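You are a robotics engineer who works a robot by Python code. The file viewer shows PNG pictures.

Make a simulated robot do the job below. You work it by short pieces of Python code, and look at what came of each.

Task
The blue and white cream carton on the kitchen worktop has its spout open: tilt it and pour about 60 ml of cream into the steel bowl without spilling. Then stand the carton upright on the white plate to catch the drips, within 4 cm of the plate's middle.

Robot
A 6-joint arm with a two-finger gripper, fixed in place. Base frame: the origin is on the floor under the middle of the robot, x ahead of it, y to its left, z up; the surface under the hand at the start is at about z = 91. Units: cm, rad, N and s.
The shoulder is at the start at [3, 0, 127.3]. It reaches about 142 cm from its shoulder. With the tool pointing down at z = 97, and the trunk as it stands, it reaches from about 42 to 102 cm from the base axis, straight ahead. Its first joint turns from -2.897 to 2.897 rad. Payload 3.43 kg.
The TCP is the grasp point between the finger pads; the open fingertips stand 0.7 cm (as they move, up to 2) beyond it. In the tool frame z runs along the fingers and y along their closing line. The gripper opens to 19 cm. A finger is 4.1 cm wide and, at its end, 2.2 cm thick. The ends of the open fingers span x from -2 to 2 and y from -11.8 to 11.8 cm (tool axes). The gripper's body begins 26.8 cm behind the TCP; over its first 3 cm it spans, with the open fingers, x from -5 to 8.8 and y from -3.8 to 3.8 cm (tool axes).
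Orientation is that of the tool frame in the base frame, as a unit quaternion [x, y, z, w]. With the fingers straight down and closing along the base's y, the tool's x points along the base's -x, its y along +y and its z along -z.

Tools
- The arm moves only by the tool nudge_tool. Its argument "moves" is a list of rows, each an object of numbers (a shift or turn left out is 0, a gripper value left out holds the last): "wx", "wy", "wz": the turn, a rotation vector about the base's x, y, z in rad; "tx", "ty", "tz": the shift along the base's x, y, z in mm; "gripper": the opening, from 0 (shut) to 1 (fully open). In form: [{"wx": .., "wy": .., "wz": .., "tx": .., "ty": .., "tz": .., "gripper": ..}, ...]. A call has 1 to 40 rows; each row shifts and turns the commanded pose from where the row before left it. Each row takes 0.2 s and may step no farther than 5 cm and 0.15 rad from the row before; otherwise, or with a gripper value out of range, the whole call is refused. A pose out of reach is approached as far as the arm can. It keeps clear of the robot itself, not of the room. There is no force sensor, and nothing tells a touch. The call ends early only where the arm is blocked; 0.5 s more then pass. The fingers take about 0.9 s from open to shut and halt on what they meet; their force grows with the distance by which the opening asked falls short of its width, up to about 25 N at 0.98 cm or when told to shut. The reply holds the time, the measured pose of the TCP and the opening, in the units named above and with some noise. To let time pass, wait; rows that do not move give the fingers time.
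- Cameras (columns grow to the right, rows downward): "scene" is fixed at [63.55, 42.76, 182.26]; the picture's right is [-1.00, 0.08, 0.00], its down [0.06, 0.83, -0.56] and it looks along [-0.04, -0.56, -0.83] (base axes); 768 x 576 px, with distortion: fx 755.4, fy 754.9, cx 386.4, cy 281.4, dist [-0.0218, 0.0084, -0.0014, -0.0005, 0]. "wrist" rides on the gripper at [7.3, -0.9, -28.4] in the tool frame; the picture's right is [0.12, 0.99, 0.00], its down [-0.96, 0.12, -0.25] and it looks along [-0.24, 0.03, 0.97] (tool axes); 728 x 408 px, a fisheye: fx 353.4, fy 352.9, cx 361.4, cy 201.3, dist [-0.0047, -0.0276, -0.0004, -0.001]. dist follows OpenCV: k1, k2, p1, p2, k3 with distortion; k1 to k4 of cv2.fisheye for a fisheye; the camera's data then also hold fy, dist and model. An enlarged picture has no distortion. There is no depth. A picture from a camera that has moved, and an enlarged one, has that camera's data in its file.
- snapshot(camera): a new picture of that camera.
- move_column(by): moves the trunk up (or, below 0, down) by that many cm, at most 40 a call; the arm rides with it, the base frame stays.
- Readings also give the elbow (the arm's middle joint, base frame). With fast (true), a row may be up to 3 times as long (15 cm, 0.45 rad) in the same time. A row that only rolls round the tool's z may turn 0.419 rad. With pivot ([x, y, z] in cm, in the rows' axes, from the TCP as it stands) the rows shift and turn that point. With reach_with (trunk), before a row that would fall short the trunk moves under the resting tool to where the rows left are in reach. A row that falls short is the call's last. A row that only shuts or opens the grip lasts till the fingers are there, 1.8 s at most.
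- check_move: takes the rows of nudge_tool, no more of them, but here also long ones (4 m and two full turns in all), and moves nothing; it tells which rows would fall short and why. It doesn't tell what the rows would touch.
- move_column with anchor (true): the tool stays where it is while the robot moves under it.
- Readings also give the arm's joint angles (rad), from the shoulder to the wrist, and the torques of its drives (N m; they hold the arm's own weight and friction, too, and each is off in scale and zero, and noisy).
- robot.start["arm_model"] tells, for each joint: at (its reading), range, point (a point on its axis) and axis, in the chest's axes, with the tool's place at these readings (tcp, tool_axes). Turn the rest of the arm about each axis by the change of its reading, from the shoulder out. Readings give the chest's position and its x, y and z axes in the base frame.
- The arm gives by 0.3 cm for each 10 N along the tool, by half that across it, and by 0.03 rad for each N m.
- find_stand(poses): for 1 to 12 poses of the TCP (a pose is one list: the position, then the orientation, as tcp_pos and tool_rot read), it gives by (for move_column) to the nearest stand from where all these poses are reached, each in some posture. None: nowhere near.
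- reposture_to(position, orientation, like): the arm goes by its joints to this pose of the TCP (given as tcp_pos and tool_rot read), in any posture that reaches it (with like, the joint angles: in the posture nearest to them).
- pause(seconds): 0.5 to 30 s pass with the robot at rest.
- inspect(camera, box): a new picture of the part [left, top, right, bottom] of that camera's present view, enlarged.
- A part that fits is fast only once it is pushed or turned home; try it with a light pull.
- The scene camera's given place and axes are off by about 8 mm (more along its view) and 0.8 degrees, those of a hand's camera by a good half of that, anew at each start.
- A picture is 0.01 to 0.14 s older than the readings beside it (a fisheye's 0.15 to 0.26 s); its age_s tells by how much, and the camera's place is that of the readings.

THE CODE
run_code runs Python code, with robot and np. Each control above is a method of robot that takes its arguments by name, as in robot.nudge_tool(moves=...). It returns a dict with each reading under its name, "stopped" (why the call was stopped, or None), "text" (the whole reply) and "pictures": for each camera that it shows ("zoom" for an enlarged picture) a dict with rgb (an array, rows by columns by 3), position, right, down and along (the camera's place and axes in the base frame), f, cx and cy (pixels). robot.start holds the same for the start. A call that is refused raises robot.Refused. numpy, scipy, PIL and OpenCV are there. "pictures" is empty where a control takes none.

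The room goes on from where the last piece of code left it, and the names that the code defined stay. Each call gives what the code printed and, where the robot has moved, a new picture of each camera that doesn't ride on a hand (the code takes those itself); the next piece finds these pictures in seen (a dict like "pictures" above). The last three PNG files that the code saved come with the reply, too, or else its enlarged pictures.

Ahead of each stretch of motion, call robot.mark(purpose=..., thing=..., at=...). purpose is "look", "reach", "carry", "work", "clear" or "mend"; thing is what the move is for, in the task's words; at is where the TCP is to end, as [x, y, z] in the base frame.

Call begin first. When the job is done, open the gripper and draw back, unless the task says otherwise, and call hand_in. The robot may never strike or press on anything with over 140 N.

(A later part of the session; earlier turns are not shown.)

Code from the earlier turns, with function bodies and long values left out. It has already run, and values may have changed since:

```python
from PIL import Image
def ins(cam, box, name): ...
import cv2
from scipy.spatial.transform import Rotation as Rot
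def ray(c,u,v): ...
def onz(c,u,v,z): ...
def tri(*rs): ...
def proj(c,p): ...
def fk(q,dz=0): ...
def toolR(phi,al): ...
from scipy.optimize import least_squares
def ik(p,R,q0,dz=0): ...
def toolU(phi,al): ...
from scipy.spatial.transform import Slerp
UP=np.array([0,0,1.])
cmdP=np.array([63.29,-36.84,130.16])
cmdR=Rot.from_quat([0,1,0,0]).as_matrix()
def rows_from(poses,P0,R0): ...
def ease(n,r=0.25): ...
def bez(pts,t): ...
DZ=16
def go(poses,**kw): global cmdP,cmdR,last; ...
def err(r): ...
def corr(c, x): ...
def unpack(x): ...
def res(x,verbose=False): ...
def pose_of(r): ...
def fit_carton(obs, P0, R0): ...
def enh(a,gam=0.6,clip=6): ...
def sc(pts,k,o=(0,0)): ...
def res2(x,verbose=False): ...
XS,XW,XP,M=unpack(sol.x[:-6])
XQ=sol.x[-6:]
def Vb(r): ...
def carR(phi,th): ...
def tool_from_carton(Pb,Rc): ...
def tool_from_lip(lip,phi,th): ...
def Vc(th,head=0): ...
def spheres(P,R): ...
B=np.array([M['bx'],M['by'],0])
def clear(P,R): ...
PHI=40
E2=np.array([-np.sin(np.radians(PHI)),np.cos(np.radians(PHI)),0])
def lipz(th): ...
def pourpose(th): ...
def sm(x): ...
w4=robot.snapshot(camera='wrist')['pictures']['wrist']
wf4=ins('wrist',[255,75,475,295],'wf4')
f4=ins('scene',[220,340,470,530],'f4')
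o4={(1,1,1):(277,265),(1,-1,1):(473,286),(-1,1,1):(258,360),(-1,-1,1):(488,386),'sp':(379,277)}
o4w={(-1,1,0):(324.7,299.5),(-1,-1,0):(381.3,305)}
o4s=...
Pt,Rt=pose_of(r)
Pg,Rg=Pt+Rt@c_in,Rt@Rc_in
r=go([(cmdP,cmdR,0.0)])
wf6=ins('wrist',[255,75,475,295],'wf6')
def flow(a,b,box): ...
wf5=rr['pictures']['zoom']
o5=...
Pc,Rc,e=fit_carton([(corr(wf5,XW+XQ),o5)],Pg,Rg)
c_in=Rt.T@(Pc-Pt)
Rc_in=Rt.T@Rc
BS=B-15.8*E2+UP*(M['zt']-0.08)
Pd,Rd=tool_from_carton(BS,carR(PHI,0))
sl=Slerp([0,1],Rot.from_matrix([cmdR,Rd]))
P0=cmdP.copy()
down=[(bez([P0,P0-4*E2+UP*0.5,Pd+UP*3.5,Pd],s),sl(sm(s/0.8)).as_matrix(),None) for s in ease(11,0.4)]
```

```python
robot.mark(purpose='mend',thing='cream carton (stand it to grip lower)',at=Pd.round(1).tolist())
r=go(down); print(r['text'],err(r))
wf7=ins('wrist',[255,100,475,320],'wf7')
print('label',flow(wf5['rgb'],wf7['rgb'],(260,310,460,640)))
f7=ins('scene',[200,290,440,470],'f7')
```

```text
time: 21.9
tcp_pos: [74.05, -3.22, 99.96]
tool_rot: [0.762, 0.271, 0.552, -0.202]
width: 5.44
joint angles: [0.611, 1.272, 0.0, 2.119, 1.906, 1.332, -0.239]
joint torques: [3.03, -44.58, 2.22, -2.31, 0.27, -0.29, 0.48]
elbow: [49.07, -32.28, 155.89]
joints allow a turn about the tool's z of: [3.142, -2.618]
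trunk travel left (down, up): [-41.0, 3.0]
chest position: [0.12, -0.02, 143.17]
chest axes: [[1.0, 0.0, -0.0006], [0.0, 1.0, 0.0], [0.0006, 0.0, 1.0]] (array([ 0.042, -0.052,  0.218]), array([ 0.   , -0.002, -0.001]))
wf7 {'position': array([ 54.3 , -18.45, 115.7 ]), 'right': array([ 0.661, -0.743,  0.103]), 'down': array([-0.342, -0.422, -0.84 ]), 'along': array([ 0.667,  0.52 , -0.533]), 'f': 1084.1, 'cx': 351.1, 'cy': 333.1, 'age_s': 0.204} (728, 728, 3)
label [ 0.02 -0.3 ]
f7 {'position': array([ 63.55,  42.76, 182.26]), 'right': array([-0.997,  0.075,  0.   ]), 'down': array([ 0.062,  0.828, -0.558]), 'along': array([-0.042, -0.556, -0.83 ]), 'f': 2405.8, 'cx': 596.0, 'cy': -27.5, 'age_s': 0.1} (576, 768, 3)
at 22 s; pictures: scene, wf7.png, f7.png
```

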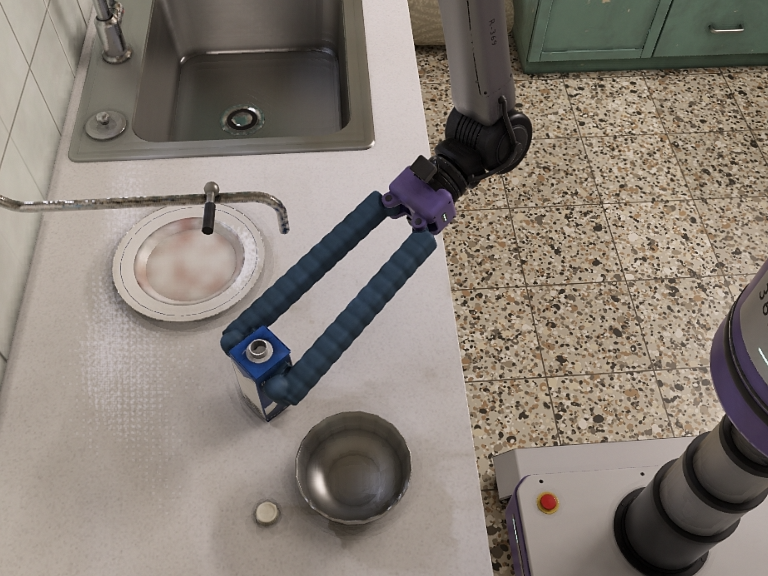

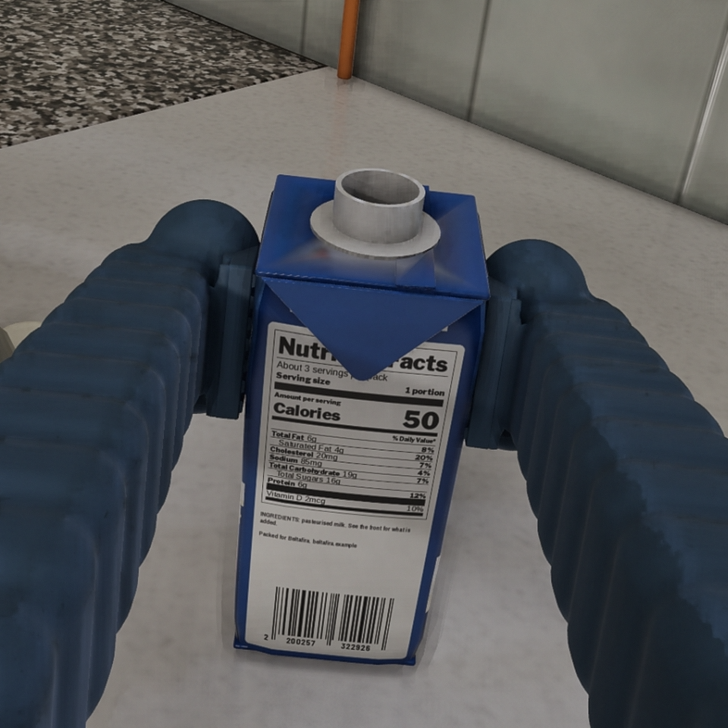

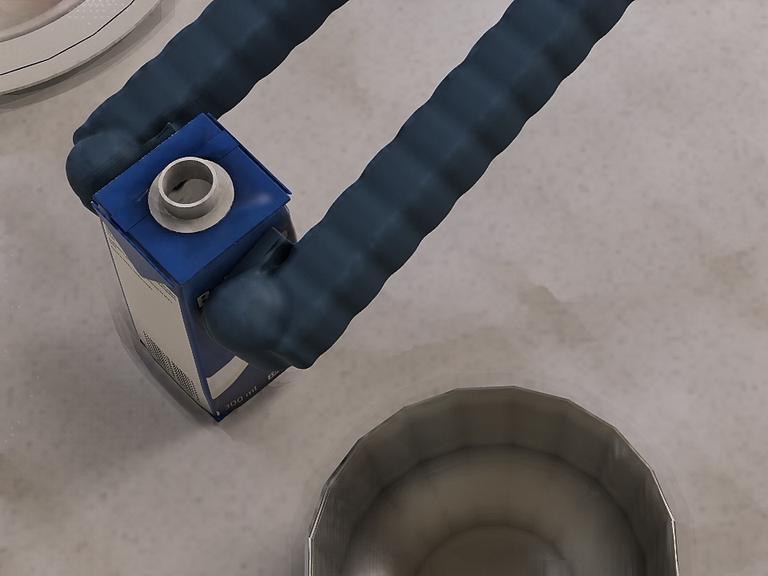

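```python
sz=ins('scene',[215,305,305,395],'sz')
Pt,Rt=pose_of(r)
CB=Pt+Rt@c_in; CB[2]=M['zt']; RC=carR(PHI,0)
E1=RC[:,0]
Pn=cmdP+UP*(M['zt']+5.2-cmdP[2])+E1*0.2
print(Pn)
robot.mark(purpose='mend',thing='cream carton (grip lower)',at=Pn.round(1).tolist())
P0=cmdP.copy()
poses=[(P0+UP*0.15,cmdR,6.9/19),(P0+UP*0.15,cmdR,6.9/19),(P0+UP*0.15,cmdR,6.9/19)]+[(P0+(Pn-P0)*s,cmdR,6.9/19) for s in ease(4,0.5)]
r=go(poses); print(r['text'],err(r))
wf8=ins('wrist',[255,75,475,295],'wf8')
f8=ins('scene',[200,290,440,470],'f8')
```

```text
sz {'position': array([ 63.55,  42.76, 182.26]), 'right': array([-0.997,  0.075,  0.   ]), 'down': array([ 0.062,  0.828, -0.558]), 'along': array([-0.042, -0.556, -0.83 ]), 'f': 4814.0, 'cx': 1190.2, 'cy': -150.5, 'age_s': 0.1} (576, 768, 3)
[74.161 -3.04  96.431]
time: 23.7
tcp_pos: [73.95, -2.98, 96.42]
tool_rot: [0.761, 0.271, 0.553, -0.204]
width: 6.87
joint angles: [0.609, 1.34, 0.0, 2.068, 1.909, 1.34, -0.255]
joint torques: [2.4, -47.92, 3.05, -1.18, -0.11, 1.57, 0.36]
elbow: [49.43, -32.7, 152.3]
joints allow a turn about the tool's z of: [3.142, -2.618]
trunk travel left (down, up): [-41.0, 3.0]
chest position: [0.17, -0.05, 143.16]
chest axes: [[1.0, 0.0, -0.0009], [0.0, 1.0, 0.0002], [0.0009, -0.0002, 1.0]] (array([-0.211,  0.06 , -0.011]), array([ 0.004, -0.003,  0.002]))
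wf8 {'position': array([ 54.44, -18.43, 111.93]), 'right': array([ 0.66 , -0.744,  0.104]), 'down': array([-0.342, -0.421, -0.84 ]), 'along': array([ 0.669,  0.52 , -0.532]), 'f': 1077.0, 'cx': 351.1, 'cy': 421.6, 'age_s': 0.213} (728, 728, 3)
f8 {'position': array([ 63.55,  42.76, 182.26]), 'right': array([-0.997,  0.075,  0.   ]), 'down': array([ 0.062,  0.828, -0.558]), 'along': array([-0.042, -0.556, -0.83 ]), 'f': 2405.8, 'cx': 596.0, 'cy': -27.5, 'age_s': 0.11} (576, 768, 3)
at 24 s; pictures: scene, sz.png, wf8.png, f8.png
```

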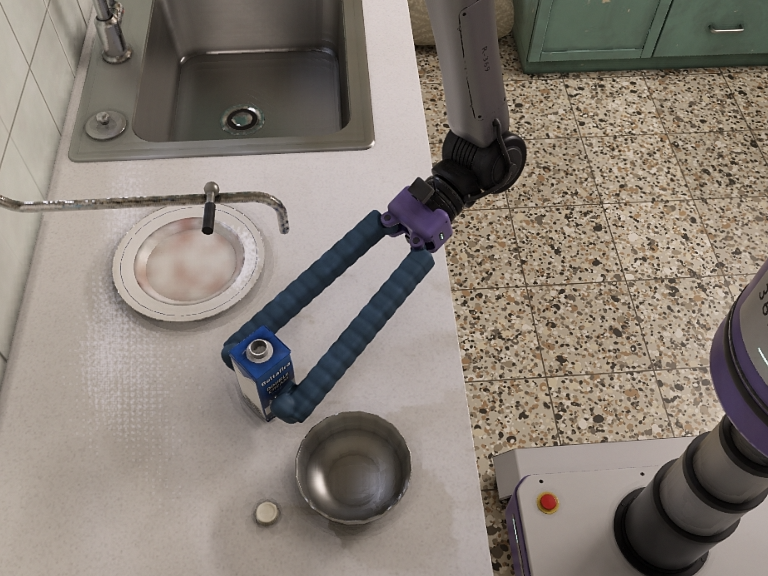

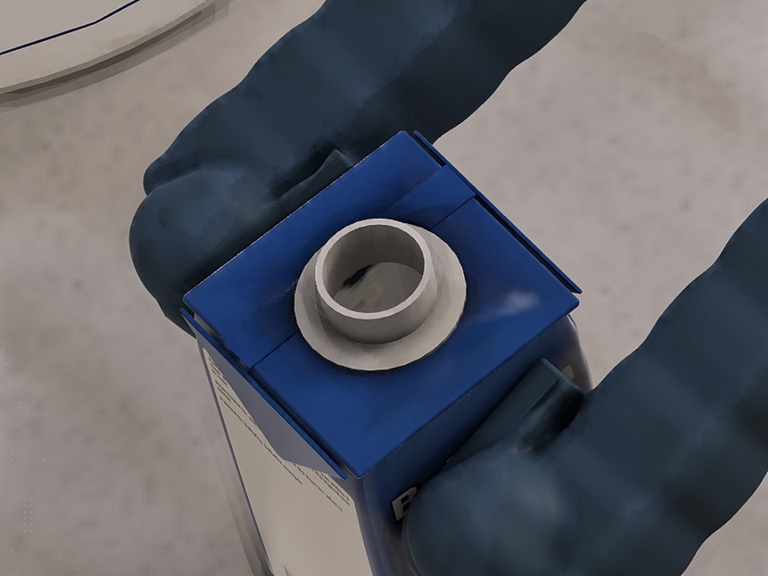

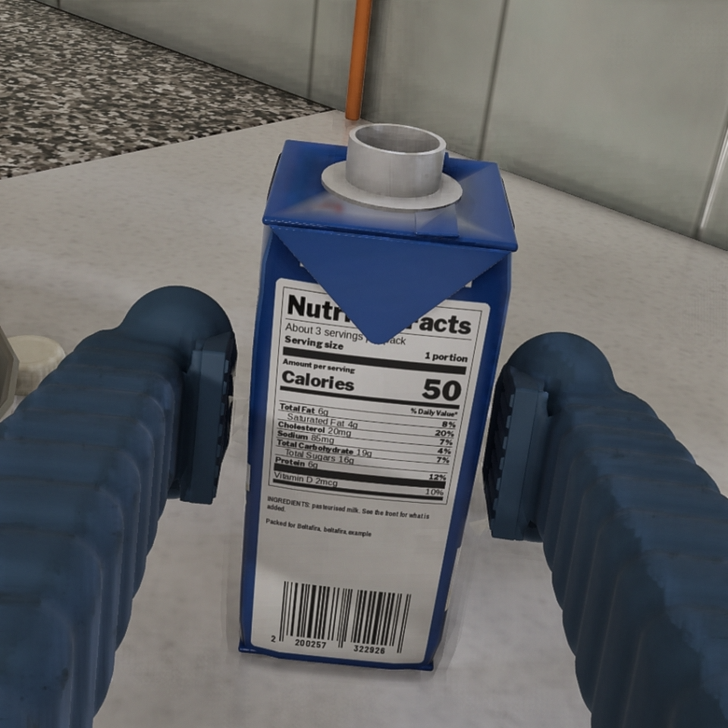

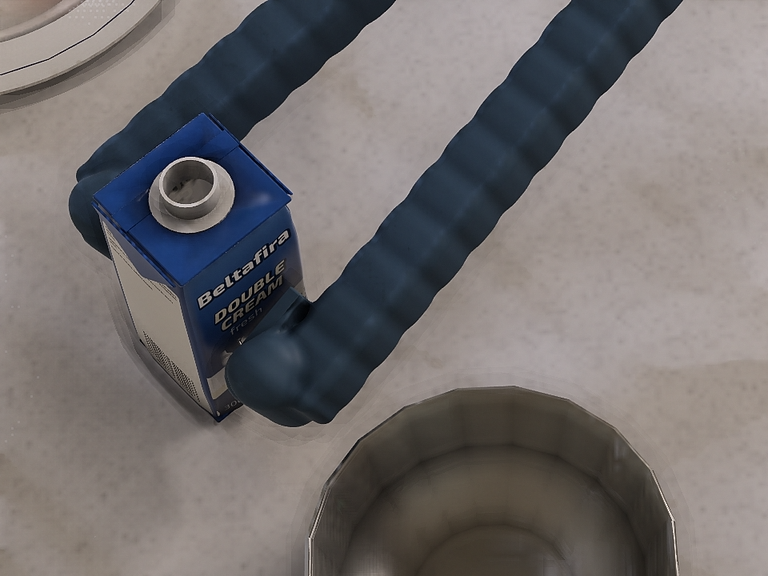

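```python
r=go([(cmdP,cmdR,0.0)]); print(r['text'],err(r))
r=robot.pause(seconds=0.5); print(r['width'],r['joint torques'])
wf9=ins('wrist',[255,75,475,295],'wf9')
print('label',flow(wf8['rgb'],wf9['rgb'],(270,310,460,640)))
o8={(1,1,1):(285,140),(1,-1,1):(497,163),(-1,1,1):(264,214),(-1,-1,1):(516,243),(-1,1,0):(239,651),(-1,-1,0):(434,671),'sp':(397,138)}
Pt,Rt=pose_of(r)
Pc,Rc,e=fit_carton([(corr(wf8,XW+XQ),o8)],CB,RC); print(Pc,CB,Rot.from_matrix(Rc).as_euler('zyx',degrees=True),e)
```

```text
time: 24.8
tcp_pos: [73.97, -2.97, 96.42]
tool_rot: [0.762, 0.27, 0.552, -0.203]
width: 5.53
joint angles: [0.609, 1.339, 0.0, 2.068, 1.911, 1.34, -0.253]
joint torques: [5.13, -47.41, 2.18, -0.34, -0.2, 1.25, 0.37]
elbow: [49.42, -32.19, 152.03]
joints allow a turn about the tool's z of: [3.142, -2.618]
trunk travel left (down, up): [-41.0, 3.0]
chest position: [0.17, -0.03, 143.16]
chest axes: [[1.0, 0.0, -0.0009], [0.0, 1.0, 0.0001], [0.0009, -0.0001, 1.0]] (array([-0.191,  0.07 , -0.011]), array([ 0.003, -0.001, -0.001]))
5.53 [3.71, -48.04, 1.29, -0.29, -0.27, 1.26, 0.16]
wf9 {'position': array([ 54.48, -18.41, 111.95]), 'right': array([ 0.66 , -0.744,  0.103]), 'down': array([-0.342, -0.421, -0.84 ]), 'along': array([ 0.668,  0.519, -0.533]), 'f': 1077.0, 'cx': 351.1, 'cy': 421.6, 'age_s': 0.199} (728, 728, 3)
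label [ 1.1  -8.56]
[73.243 -3.814 91.006] [73.288 -3.583 91.231] [39.71   0.524 -0.482] [ 1.2  0.1 -0.6  0.  -0.3  1.1  0.3 -0.7 -1.3  0.1  0.7 -0.3 -0.1 -0.2]
at 25 s; pictures: scene, wf9.png
```

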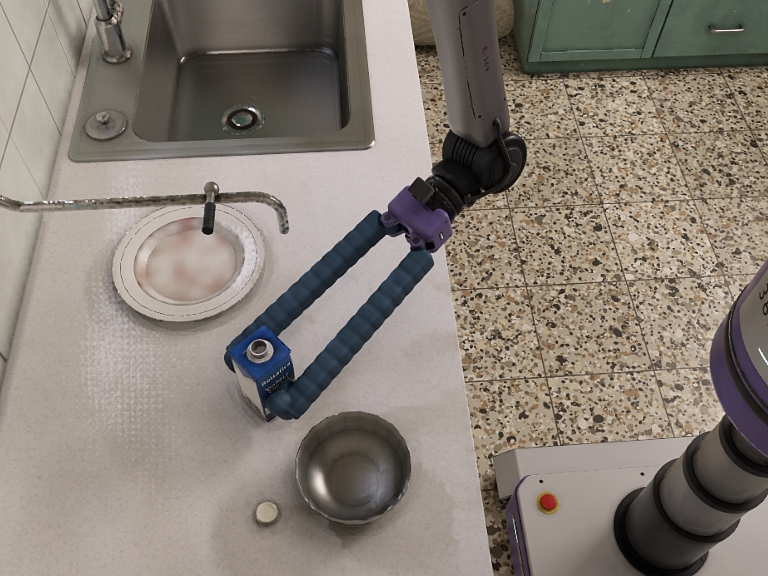

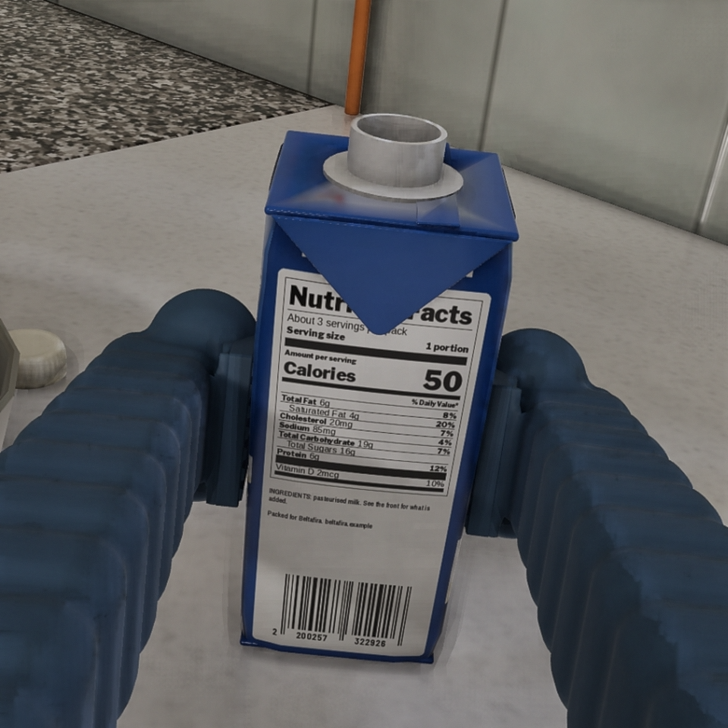

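```python
o9={(1,1,1):(287,131),(1,-1,1):(499,153),(-1,1,1):(266,205),(-1,-1,1):(518,233),(-1,1,0):(242,643),(-1,-1,0):(435,663),'sp':(398,128)}
Pc,Rc,e=fit_carton([(corr(wf9,XW+XQ),o9)],CB,RC); print(Pc,Rot.from_matrix(Rc).as_euler('zyx',degrees=True),e)
c_in=Rt.T@(Pc-Pt); Rc_in=Rt.T@Rc
mid=c_in+Rc_in[:,2]*5.2; print('mid',mid); c_in[1]-=mid[1]
print(c_in,'tcp in carton',-Rc_in.T@c_in)
OFF=2.6
zs={}
for th in (30,40,50,55,60,65,70,75,80,85,90):
    for z in np.arange(99,112,0.1):
        P,R=tool_from_lip(B-OFF*E2+UP*z,PHI,th); c=clear(P,R)
        if c[0]>=1.2 and c[2]>1.5: zs[th]=z; print(th,round(z,1),[float(x) for x in c],P.round(1)); break
pf=np.polyfit(list(zs),list(zs.values()),2)
def lipz(th): return np.polyval(pf,th)+0.1
Pe,Re=pourpose(50); P0=cmdP.copy(); sl=Slerp([0,1],Rot.from_matrix([cmdR,Re]))
up2=[(bez([P0,P0+UP*4,Pe-2*E2+UP*0.3,Pe],s),sl(sm((s-0.12)/0.88)).as_matrix(),None) for s in ease(17,0.3)]
for (p,R,_),row in zip(up2,rows_from(up2,cmdP,cmdR)): print(p.round(1),[float(x) for x in clear(p,R)],round(np.linalg.norm([row['wx'],row['wy'],row['wz']]),3))
print(robot.check_move(moves=rows_from(up2+[(*pourpose(th),None) for th in (60,70,80,90)],cmdP,cmdR))['text'])
```

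```text
[73.384 -3.756 91.206] [39.677  0.275 -0.4  ] [ 0.6  0.  -0.6  0.7 -0.9  0.6  0.4 -0.5 -2.1 -0.2  1.9 -0.7  0.6  0.1]
mid [-0.292  0.22  -0.862]
[-5.251  0.065  0.7  ] tcp in carton [ 0.91  -0.002  5.22 ]
30 109.6 [1.2, 10.9, 6.1] [ 68.5   3.5 103.1]
40 108.7 [1.2, 10.4, 6.2] [ 69.2   2.7 103.2]
50 107.9 [1.2, 9.9, 6.4] [ 69.8   2.  103.5]
55 107.0 [1.2, 10.1, 5.9] [ 70.    1.7 103.2]
60 106.1 [1.2, 10.2, 5.6] [ 70.2   1.5 102.9]
65 105.3 [1.2, 10.4, 5.4] [ 70.4   1.3 102.8]
70 104.6 [1.2, 10.5, 5.3] [ 70.5   1.2 102.8]
75 103.8 [1.2, 10.8, 5.2] [ 70.6   1.1 102.6]
80 103.0 [1.2, 11.1, 5.2] [ 70.6   1.  102.5]
85 102.1 [1.2, 11.5, 5.0] [ 70.6   1.  102.4]
90 101.1 [1.2, 11.5, 4.4] [ 70.6   1.  102.1]
[74.2 -3.  96.6] [3.1, 10.8, 0.1] 0.0
[74.1 -3.  97. ] [3.1, 10.4, 0.5] 0.0
[74.1 -2.9 97.6] [3.0, 9.9, 1.1] 0.0
[73.9 -2.8 98.3] [2.9, 9.2, 1.8] 0.006
[73.7 -2.5 99.1] [2.7, 8.5, 2.5] 0.036
[73.4 -2.2 99.8] [2.5, 7.8, 3.1] 0.064
[ 73.1  -1.8 100.5] [2.3, 7.3, 3.7] 0.086
[ 72.7  -1.3 101.2] [2.1, 7.0, 4.2] 0.101
[ 72.2  -0.9 101.7] [1.9, 7.1, 4.6] 0.109
[ 71.8  -0.4 102.2] [1.8, 7.4, 5.1] 0.111
[ 71.4   0.2 102.6] [1.7, 7.9, 5.6] 0.106
[ 70.9   0.6 102.9] [1.5, 8.5, 6.0] 0.095
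[ 70.5   1.1 103.1] [1.4, 9.0, 6.1] 0.077
[ 70.2   1.5 103.2] [1.3, 9.5, 6.2] 0.049
[ 70.    1.8 103.3] [1.1, 9.8, 6.2] 0.023
[ 69.8   1.9 103.3] [1.0, 10.0, 6.1] 0.006
[ 69.8   2.  103.2] [1.0, 10.1, 6.1] 0.0
every row is in reach
at 25 s; pictures: scene
```

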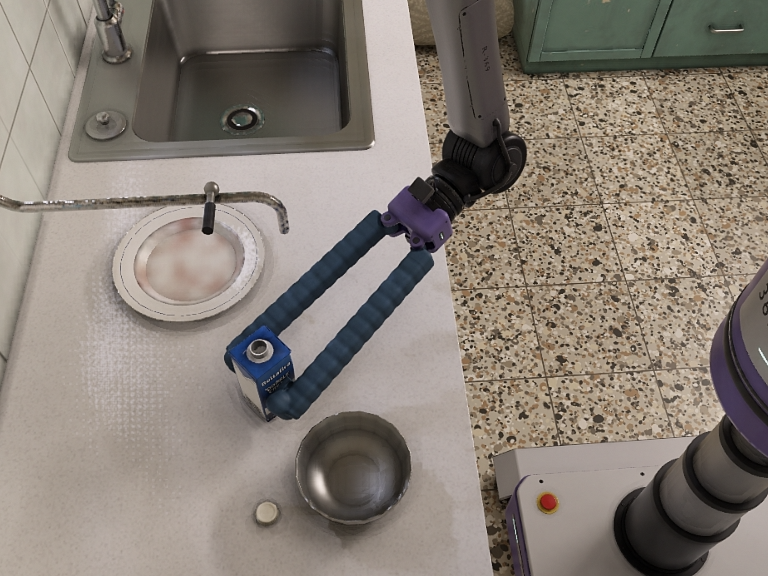

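```python
robot.mark(purpose='work',thing='pour cream into the steel bowl',at=pourpose(80)[0].round(1).tolist())
r=go([(p,R,0.0) for p,R,_ in up2]); TH=50; print(r['text'],err(r))
wf10=ins('wrist',[255,75,475,295],'wf10')
print('label',flow(wf9['rgb'],wf10['rgb'],(270,280,460,640)))
f10=ins('scene',[220,340,470,530],'f10')
```

```text
time: 29.1
tcp_pos: [69.84, 2.06, 103.2]
tool_rot: [0.605, 0.481, 0.621, 0.133]
width: 5.53
joint angles: [0.49, 1.403, 0.0, 2.395, 2.189, 1.765, -1.414]
joint torques: [2.45, -44.09, 1.61, 2.68, -1.3, 2.16, 0.41]
elbow: [53.23, -26.86, 148.16]
joints allow a turn about the tool's z of: [4.363, -1.571]
trunk travel left (down, up): [-41.0, 3.0]
chest position: [0.19, -0.02, 143.16]
chest axes: [[1.0, 0.0, -0.0011], [0.0, 1.0, 0.0], [0.0011, 0.0, 1.0]] (array([ 0.064,  0.061, -0.05 ]), array([ 0.001, -0.001, -0.002]))
wf10 {'position': array([ 42.74,  -4.56, 112.59]), 'right': array([ 0.388, -0.409,  0.826]), 'down': array([ 0.056, -0.884, -0.464]), 'along': array([ 0.92 ,  0.226, -0.32 ]), 'f': 1077.0, 'cx': 351.1, 'cy': 421.6, 'age_s': 0.206} (728, 728, 3)
label [ 0.06 -0.29]
f10 {'position': array([ 63.55,  42.76, 182.26]), 'right': array([-0.997,  0.075,  0.   ]), 'down': array([ 0.062,  0.828, -0.558]), 'along': array([-0.042, -0.556, -0.83 ]), 'f': 2275.8, 'cx': 509.0, 'cy': -177.0, 'age_s': 0.069} (576, 768, 3)
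at 29 s; pictures: scene, wf10.png, f10.png
```

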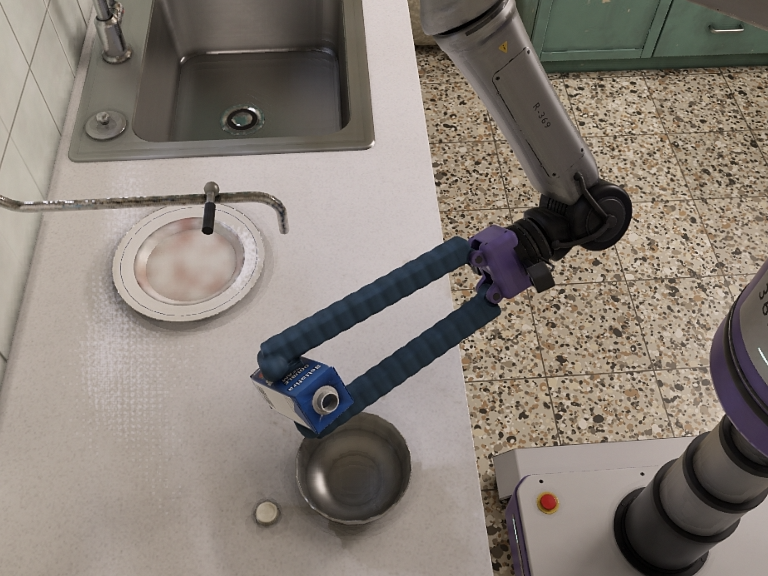

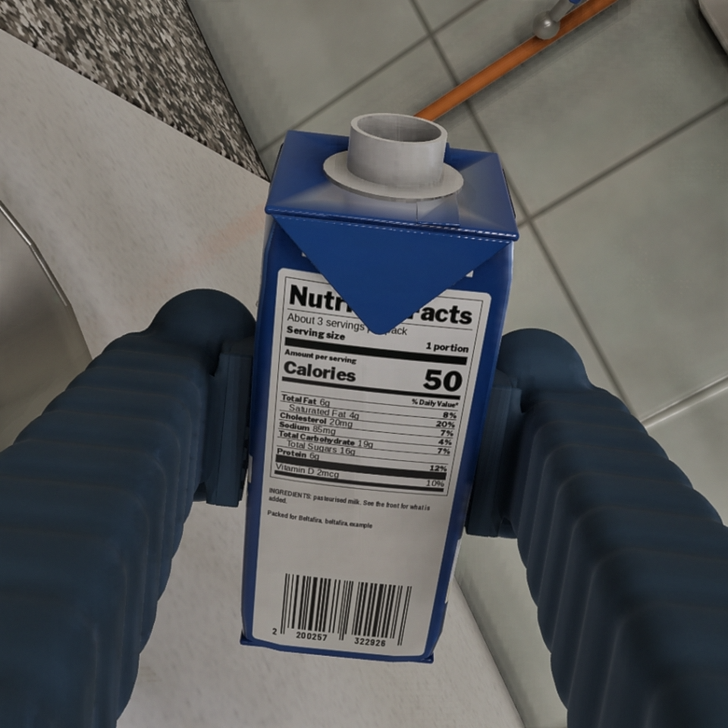

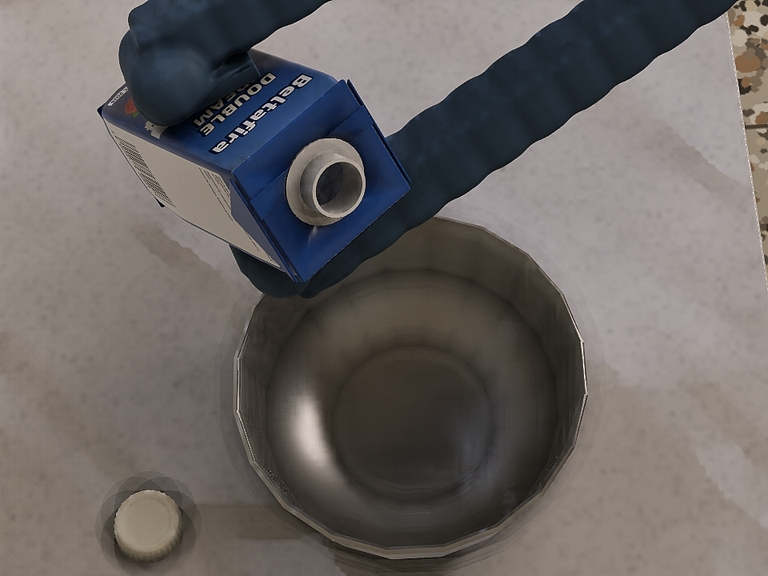

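```python
print('spout',tri(ray(corr(f10,XS),339,190),ray(corr(wf10,XW+XQ),398,128)),'planned',B-OFF*E2+UP*lipz(50)-carR(PHI,50)@[0,0.95,0])
BOX=[263,385,453,527]
def bowlpic():
    return robot.inspect(camera='scene',box=BOX)['pictures']['zoom']
base=bowlpic(); cb=corr(base,XS)
RR=np.arange(0.2,5.9,0.02); AA=np.radians(np.arange(0,360,3))
def hz(r_): return np.interp(r_,[0,M['bfl_r'],M['bmid_r']],[M['bfl_z'],M['bfl_z'],M['bmid_z']])
Pg_=np.stack([M['bx']+RR[None]*np.cos(AA)[:,None],M['by']+RR[None]*np.sin(AA)[:,None],hz(RR)[None]+0*AA[:,None]],-1)-cb['position']
MU=(cb['cx']+cb['f']*(Pg_@cb['right'])/(Pg_@cb['along'])).astype(np.float32); MV=(cb['cy']+cb['f']*(Pg_@cb['down'])/(Pg_@cb['along'])).astype(np.float32)
def polar(z): return cv2.remap(z['rgb'],MU,MV,cv2.INTER_LINEAR).astype(float)
pb=polar(base)
def cream_frac(z): 
    d=(polar(z)-pb).mean(-1); return float((d[:,RR<4.5]>35).mean())
def tilt(to,rate=8,**kw):
    global TH
    n=max(2,int(np.ceil(abs(to-TH)/rate/0.2))); t0=TH
    r=go([(*pourpose(t0+(to-t0)*s),0.0) for s in ease(n,0.25)],**kw); TH=to; return r
def realtilt(r):
    R=pose_of(r)[1]@Rc_in; return np.degrees(np.arccos(R[2,2]))
log=[]
for th,rate in ((66,10),(73,7),(77.5,5),(81.5,5),(85.5,5)):
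    r=tilt(th,rate); z=bowlpic(); fr=cream_frac(z); log.append((r['time'],th,z))
    print(r['time'],th,round(realtilt(r),2),r['width'],fr)
    if fr>0.004: break
wz=robot.inspect(camera='wrist',box=[100,40,460,330])['pictures']['zoom']
z2=bowlpic(); print(cream_frac(z2))
Image.fromarray(z['rgb']).save('p1.png');Image.fromarray(wz['rgb']).save('p2.png');Image.fromarray(z2['rgb']).save('p3.png')
```

```text
spout (array([ 65.262,   6.257, 108.423]), [0.11, 0.11]) planned [ 65.139   6.109 108.391]
31.2 66 65.99 5.53 0.0
32.5 73 72.87 5.53 0.0
34.6 77.5 77.25 5.53 0.0
36.3 81.5 81.32 5.53 0.0
38.0 85.5 85.25 5.53 0.3820216049382716
0.7400848765432099
at 40 s; pictures: scene, p1.png, p2.png, p3.png
```

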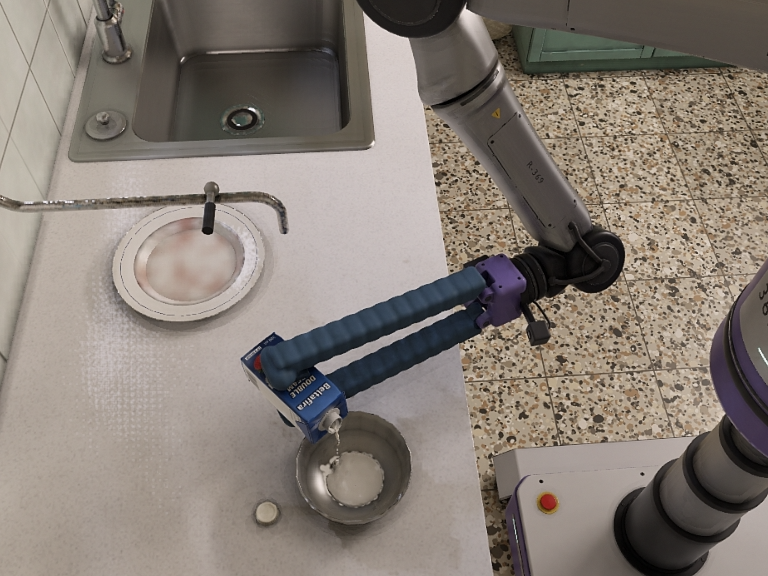

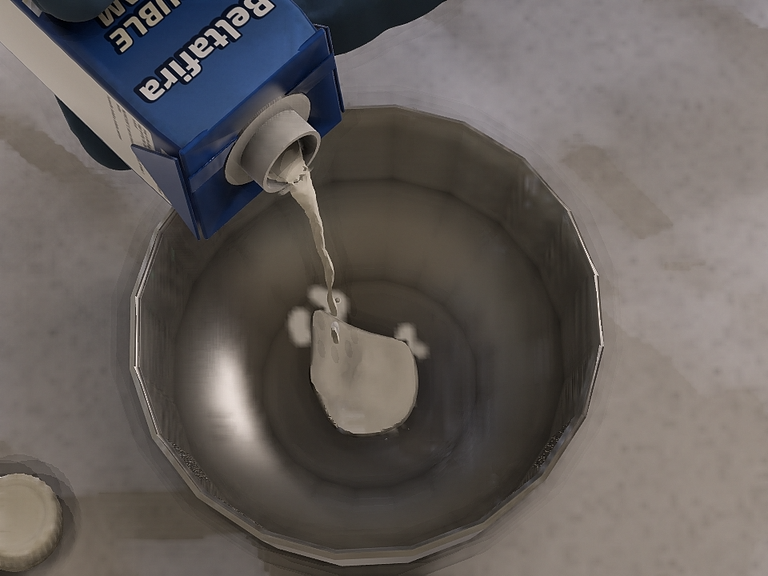

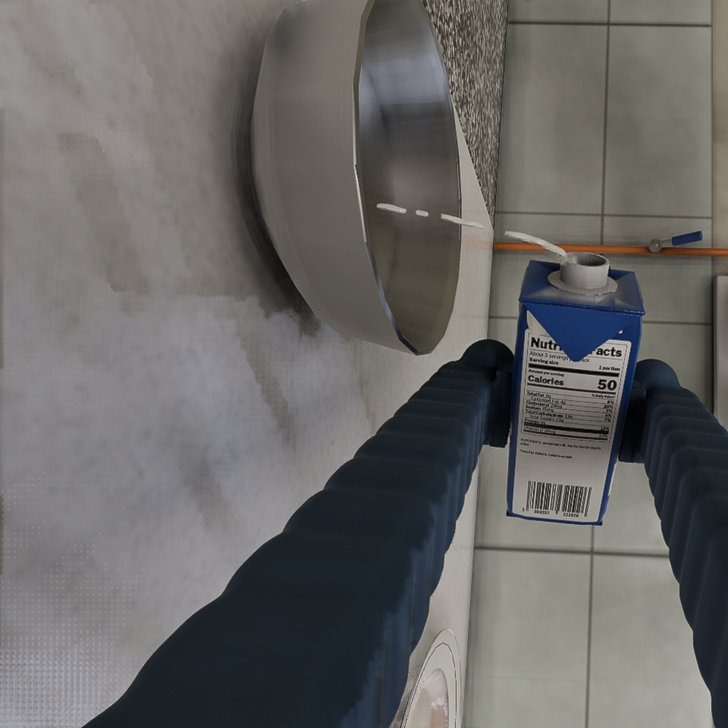

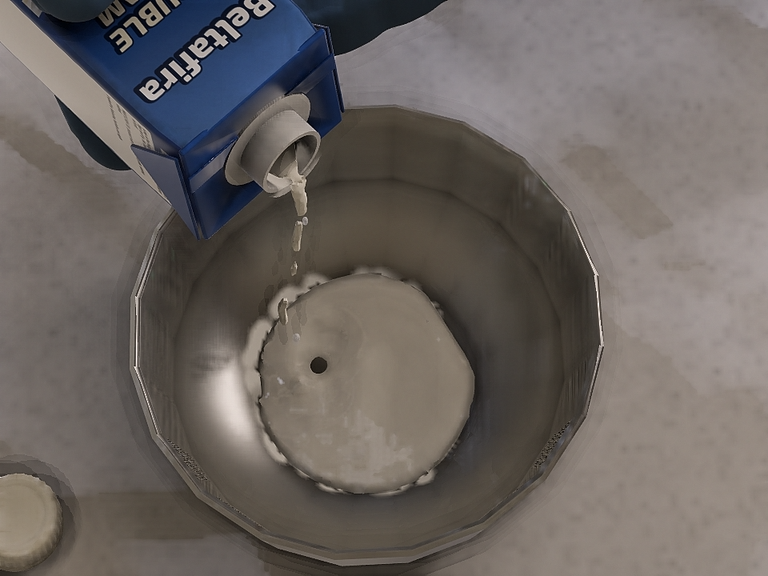

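```python
def edge(z):
    p=polar(z); g=p.mean(-1); d=(p-pb).mean(-1)
    ref=np.median(p[:,RR<2.5].reshape(-1,3),0)
    out=[]
    for i in range(len(AA)):
        gi=np.convolve(g[i],np.ones(3)/3,'same'); k=np.where((RR>2.6)&(gi<0.78*ref.mean()))[0]
        out.append(RR[k[0]] if len(k) else np.nan)
    return np.array(out),ref
z=bowlpic(); ed,ref=edge(z); print(ref,np.nanpercentile(ed,[10,25,50,75,90]),Vb(np.nanmedian(ed)))
Image.fromarray(z['rgb']).save('p1.png')
print(r['joint angles'])
q=np.array(r['joint angles'])
for ph in (40,44):
  for th in (88,91,94,97):
    P,R=tool_from_lip(B-OFF*E2+UP*lipz(th),ph,th); q,e=ik(P,R,q,DZ); print(ph,th,round(Vc(th if th!=90 else 89.99)) if th<90 else '',q.round(2),round(lipz(th),1),[float(x) for x in clear(P,R)])
```

```text
[134. 123. 109.] [3.56  3.58  3.62  3.66  3.662] (np.float64(7.498260382214226), np.float64(0.19961460110554885))
[0.476, 1.557, 0.0, 2.283, 2.159, 1.974, -2.044]
40 88 116 [ 0.47  1.57  0.    2.26  2.16  1.99 -2.09] 101.6 [1.2, 11.4, 4.9]
40 91  [ 0.47  1.59  0.    2.25  2.15  2.   -2.14] 101.0 [1.2, 11.4, 4.2]
40 94  [ 0.47  1.6   0.    2.23  2.14  2.02 -2.19] 100.4 [1.2, 11.5, 3.3]
40 97  [ 0.47  1.62  0.    2.22  2.13  2.03 -2.25] 99.7 [1.2, 11.5, 2.4]
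44 88 116 [ 0.5   1.55  0.    2.23  2.08  1.9  -2.07] 101.6 [1.2, 11.6, 4.9]
44 91  [ 0.5   1.56  0.    2.21  2.08  1.92 -2.12] 101.0 [1.3, 11.8, 4.2]
44 94  [ 0.5   1.58  0.    2.2   2.07  1.93 -2.17] 100.4 [1.2, 11.9, 3.3]
44 97  [ 0.5   1.59  0.    2.18  2.06  1.94 -2.22] 99.7 [1.3, 11.9, 2.4]
at 44 s; pictures: p1.png
```

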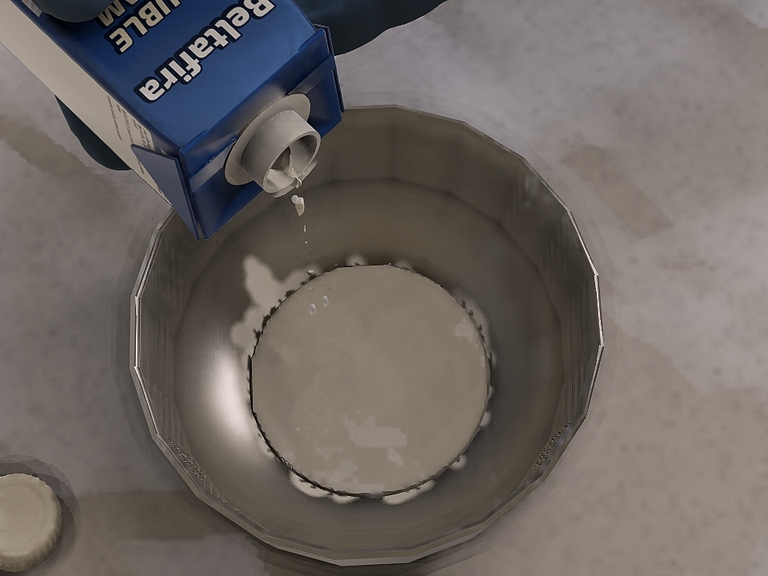

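```python
def poolfit(z):
    ed,ref=edge(z); ok=~np.isnan(ed)
    P=np.c_[M['bx']+ed*np.cos(AA),M['by']+ed*np.sin(AA),hz(ed)][ok]
    D=P-cb['position']
    def f(x):
        Q=cb['position']+D*((x[1]-cb['position'][2])/D[:,2])[:,None]
        return np.hypot(Q[:,0]-M['bx']-x[2],Q[:,1]-M['by'])-x[0]
    s=least_squares(f,[4,92,0],loss='cauchy',f_scale=0.04)
    return s.x[0],s.x[1]-M['bfl_z'],s.x[2],np.nanmedian(ed)
print(poolfit(z))
Image.fromarray(z['rgb'][230:530,210:530]).resize((1280,1200),Image.BICUBIC).save('p1.png')
for off in (2.6,2.0):
  for th in (86,88,91,94,97):
    e2=carR(44,0)[:,1]
    for zz in np.arange(99,112,0.1):
        P,R=tool_from_lip(B-off*e2+UP*zz,44,th); c=clear(P,R)
        if c[0]>=1.2 and c[2]>1.5: print(off,th,round(zz,1),[float(x) for x in c]); break
```

```text
(np.float64(3.6184654931381206), np.float64(0.3376091524380911), np.float64(0.01289235221974575), np.float64(3.6199999999999983))
2.6 86 101.9 [1.2, 11.5, 5.0]
2.6 88 101.5 [1.2, 11.7, 4.8]
2.6 91 100.9 [1.2, 12.0, 4.1]
2.6 94 100.3 [1.2, 12.0, 3.3]
2.6 97 99.6 [1.2, 12.1, 2.3]
2.0 86 102.5 [1.2, 11.7, 5.6]
2.0 88 102.1 [1.2, 11.8, 5.4]
2.0 91 101.6 [1.2, 11.7, 4.8]
2.0 94 101.1 [1.2, 11.7, 4.1]
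2.0 97 100.7 [1.2, 11.6, 3.4]
at 44 s; pictures: p1.png
```

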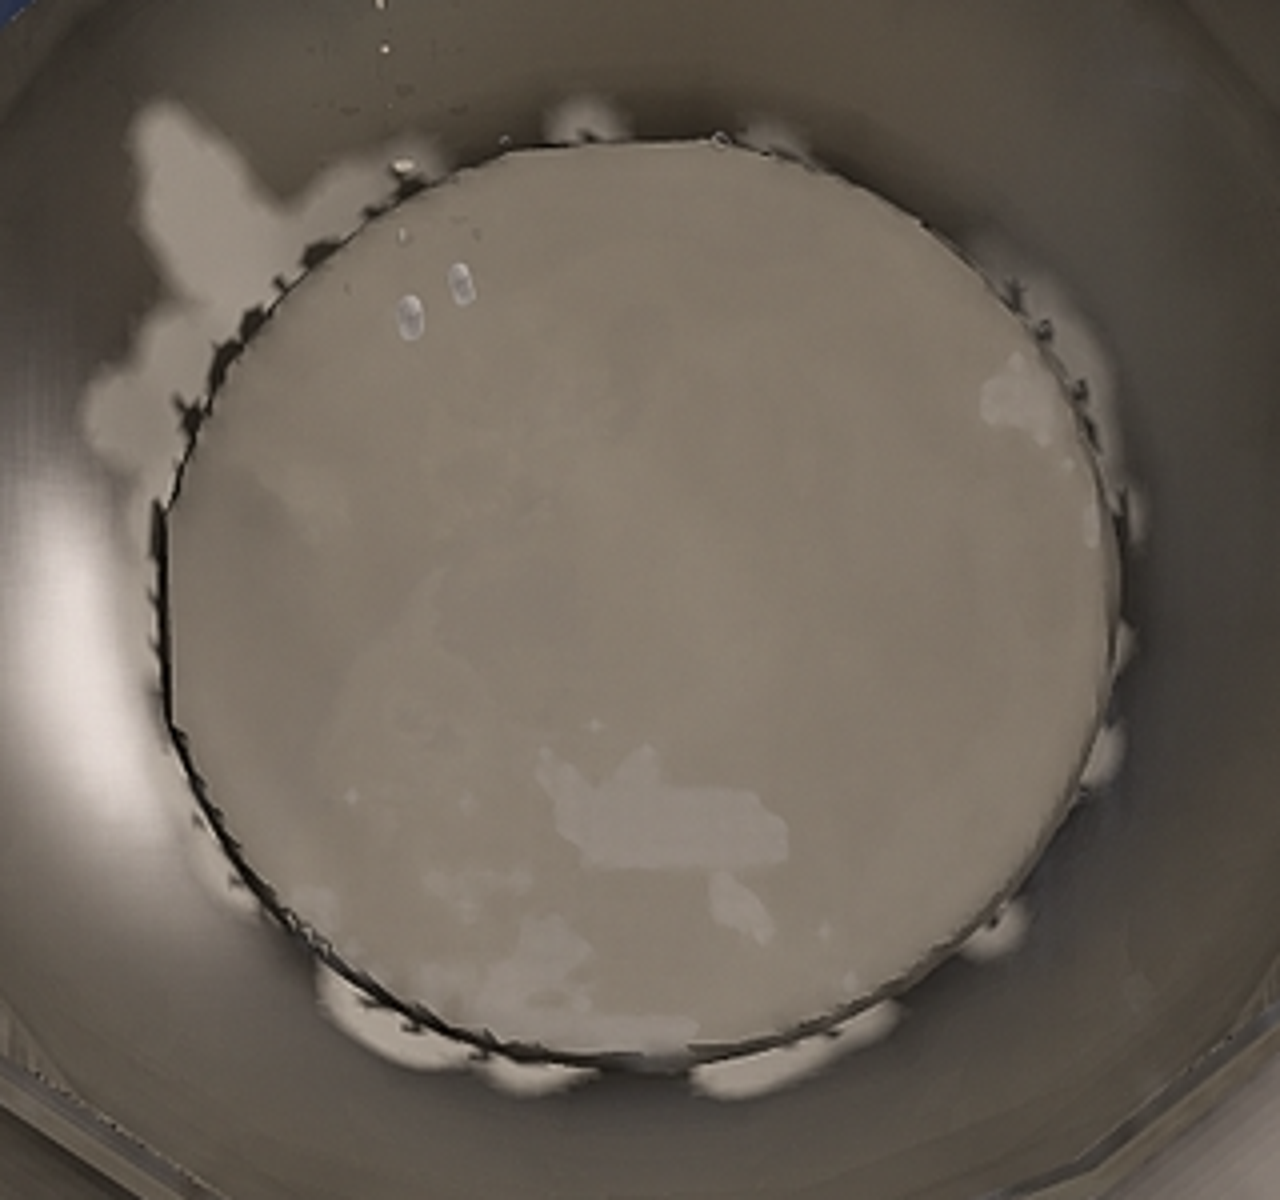

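```python
def ppose(th,ph,off):
    e2=carR(ph,0)[:,1]
    return tool_from_lip(B-off*e2+UP*(lipz(th)+(2.6-off)*1.05),ph,th)
ST=np.array([85.5,40,2.6])
def step(to,n):
    global ST
    to=np.array(to,float); r=go([(*ppose(*(ST+(to-ST)*s)),0.0) for s in ease(n,0.3)]); ST=to; return r
r=step((89.5,44,2.2),7); print(r['time'],realtilt(r),r['joint angles'],r['stopped'])
pics=[]
for i in range(3):
    z=bowlpic(); pics.append(z)
print([np.round(poolfit(z),2) for z in pics])
for i,z in enumerate(pics): Image.fromarray(z['rgb']).save(f'p{i+1}.png')
```

```text
48.7 89.06630756468316 [0.497, 1.546, 0.0, 2.243, 2.086, 1.915, -2.098] None
[array([ 3.85,  0.38, -0.03,  3.84]), array([ 4.  ,  0.54, -0.01,  4.  ]), array([4.08, 0.49, 0.03, 4.08])]
at 51 s; pictures: scene, p1.png, p2.png, p3.png
```

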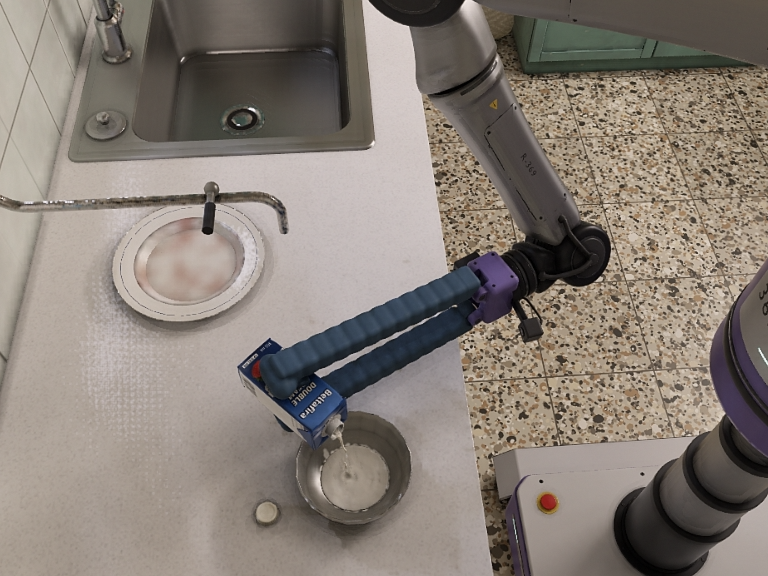

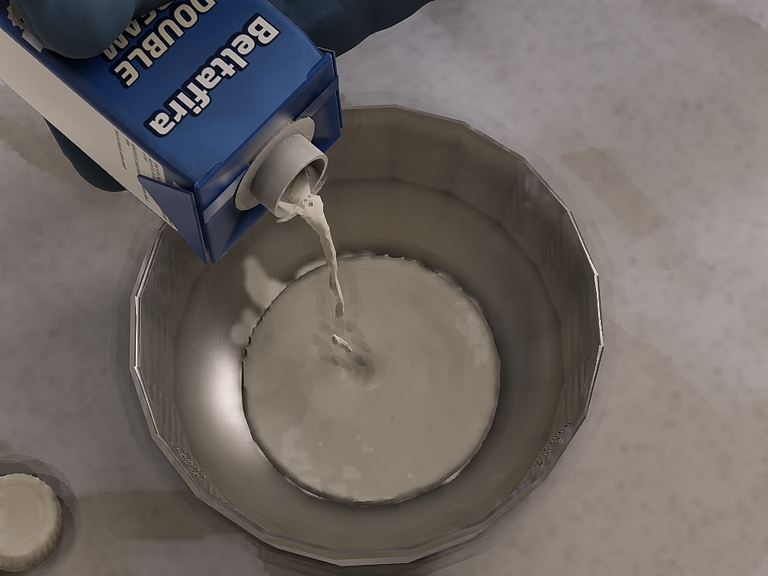

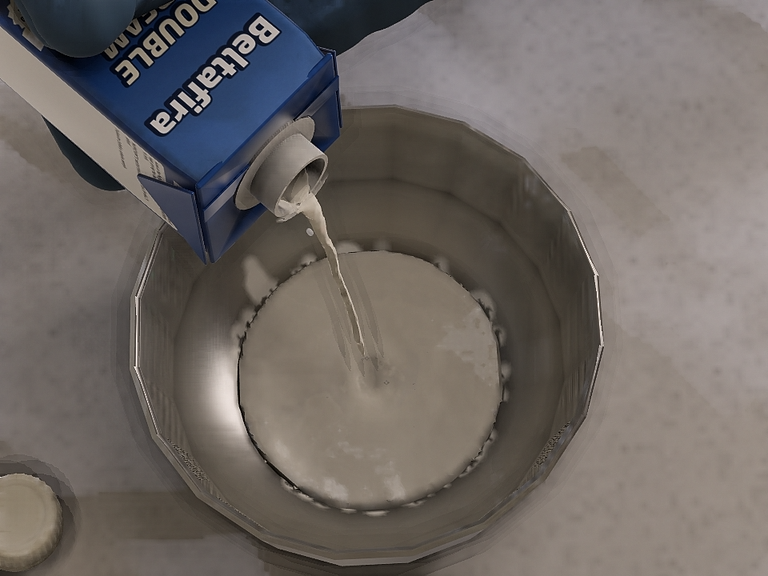

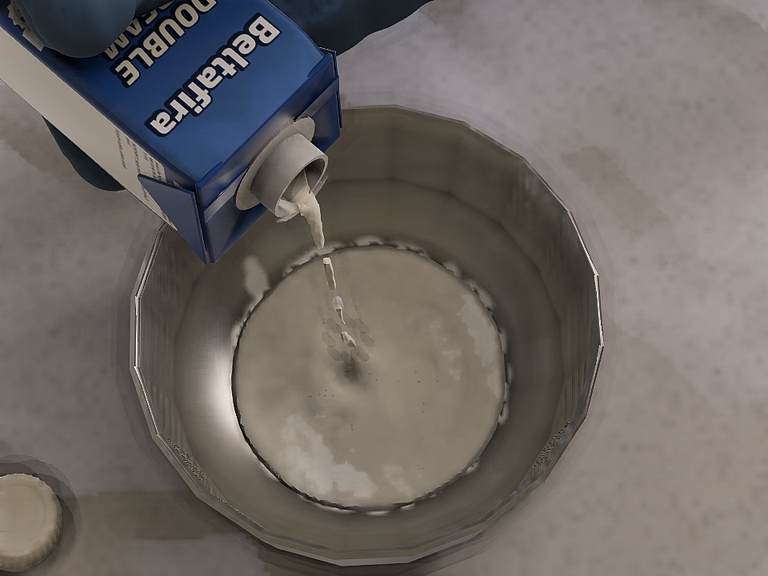

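```python
pics=[]
for i in range(4):
    z=bowlpic(); pics.append(z)
print([np.round(poolfit(z),2) for z in pics])
wz=robot.inspect(camera='wrist',box=[200,60,440,260])['pictures']['zoom']
Image.fromarray(pics[-1]['rgb']).save('p1.png'); Image.fromarray(wz['rgb']).save('p2.png')
```

```text
[array([4.34, 0.82, 0.  , 4.34]), array([4.35, 0.84, 0.02, 4.36]), array([4.36, 0.8 , 0.01, 4.38]), array([4.36, 0.81, 0.  , 4.36])]
at 57 s; pictures: p1.png, p2.png
```

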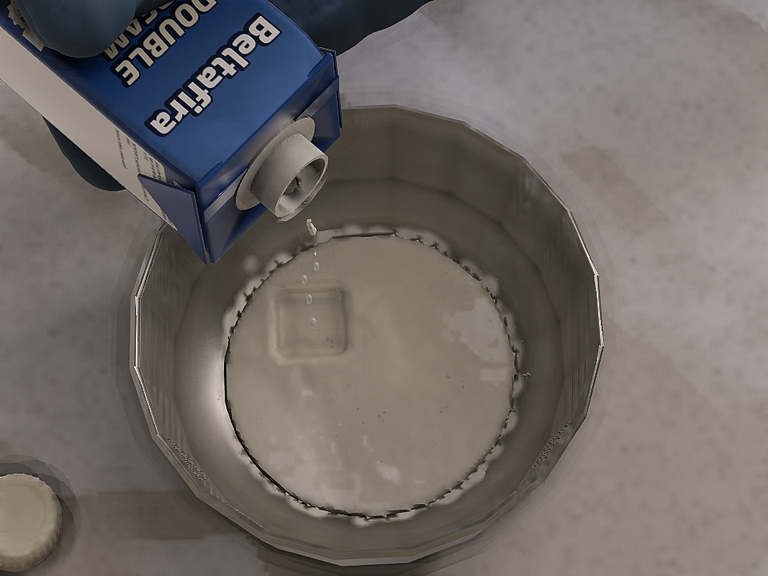

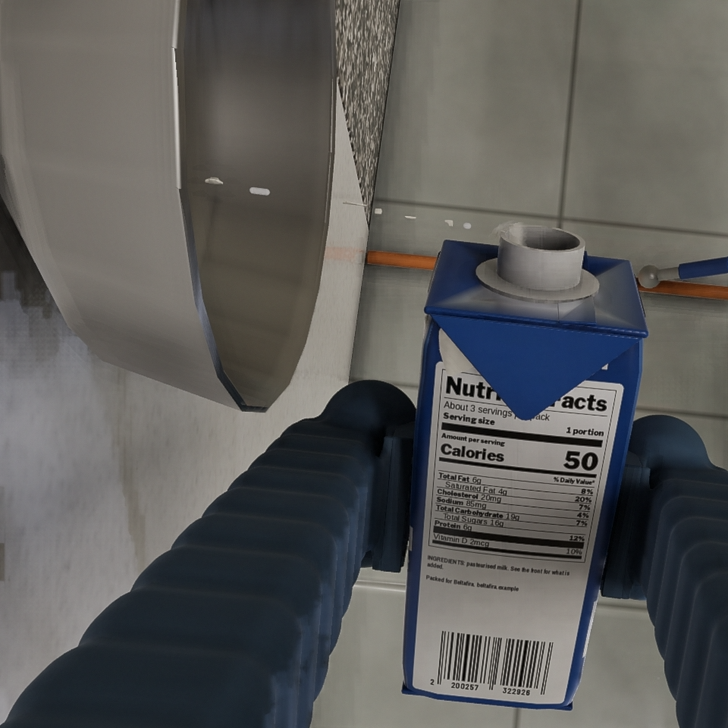

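```python
r=step((93.1,44,2.2),5); print(r['time'],realtilt(r),r['joint angles'],r['stopped'])
pics=[];vs=[]
for i in range(9):
    z=bowlpic(); pics.append(z); v=Vb(np.nanmedian(edge(z)[0])+0.06)[0]; vs.append(round(float(v),1))
    if v>=56.8: break
r=step((62,44,2.2),9); print(r['time'],realtilt(r),r['stopped'],vs)
z=bowlpic(); print(np.round(poolfit(z),2))
Image.fromarray(pics[-1]['rgb']).save('p1.png'); Image.fromarray(z['rgb']).save('p2.png')
```

```text
60.1 93.0765562119022 [0.499, 1.566, 0.0, 2.222, 2.072, 1.932, -2.168] None
63.5 61.90545214002173 None [71.5]
[5.1  1.05 0.09 5.12]
at 63 s; pictures: scene, p1.png, p2.png
```

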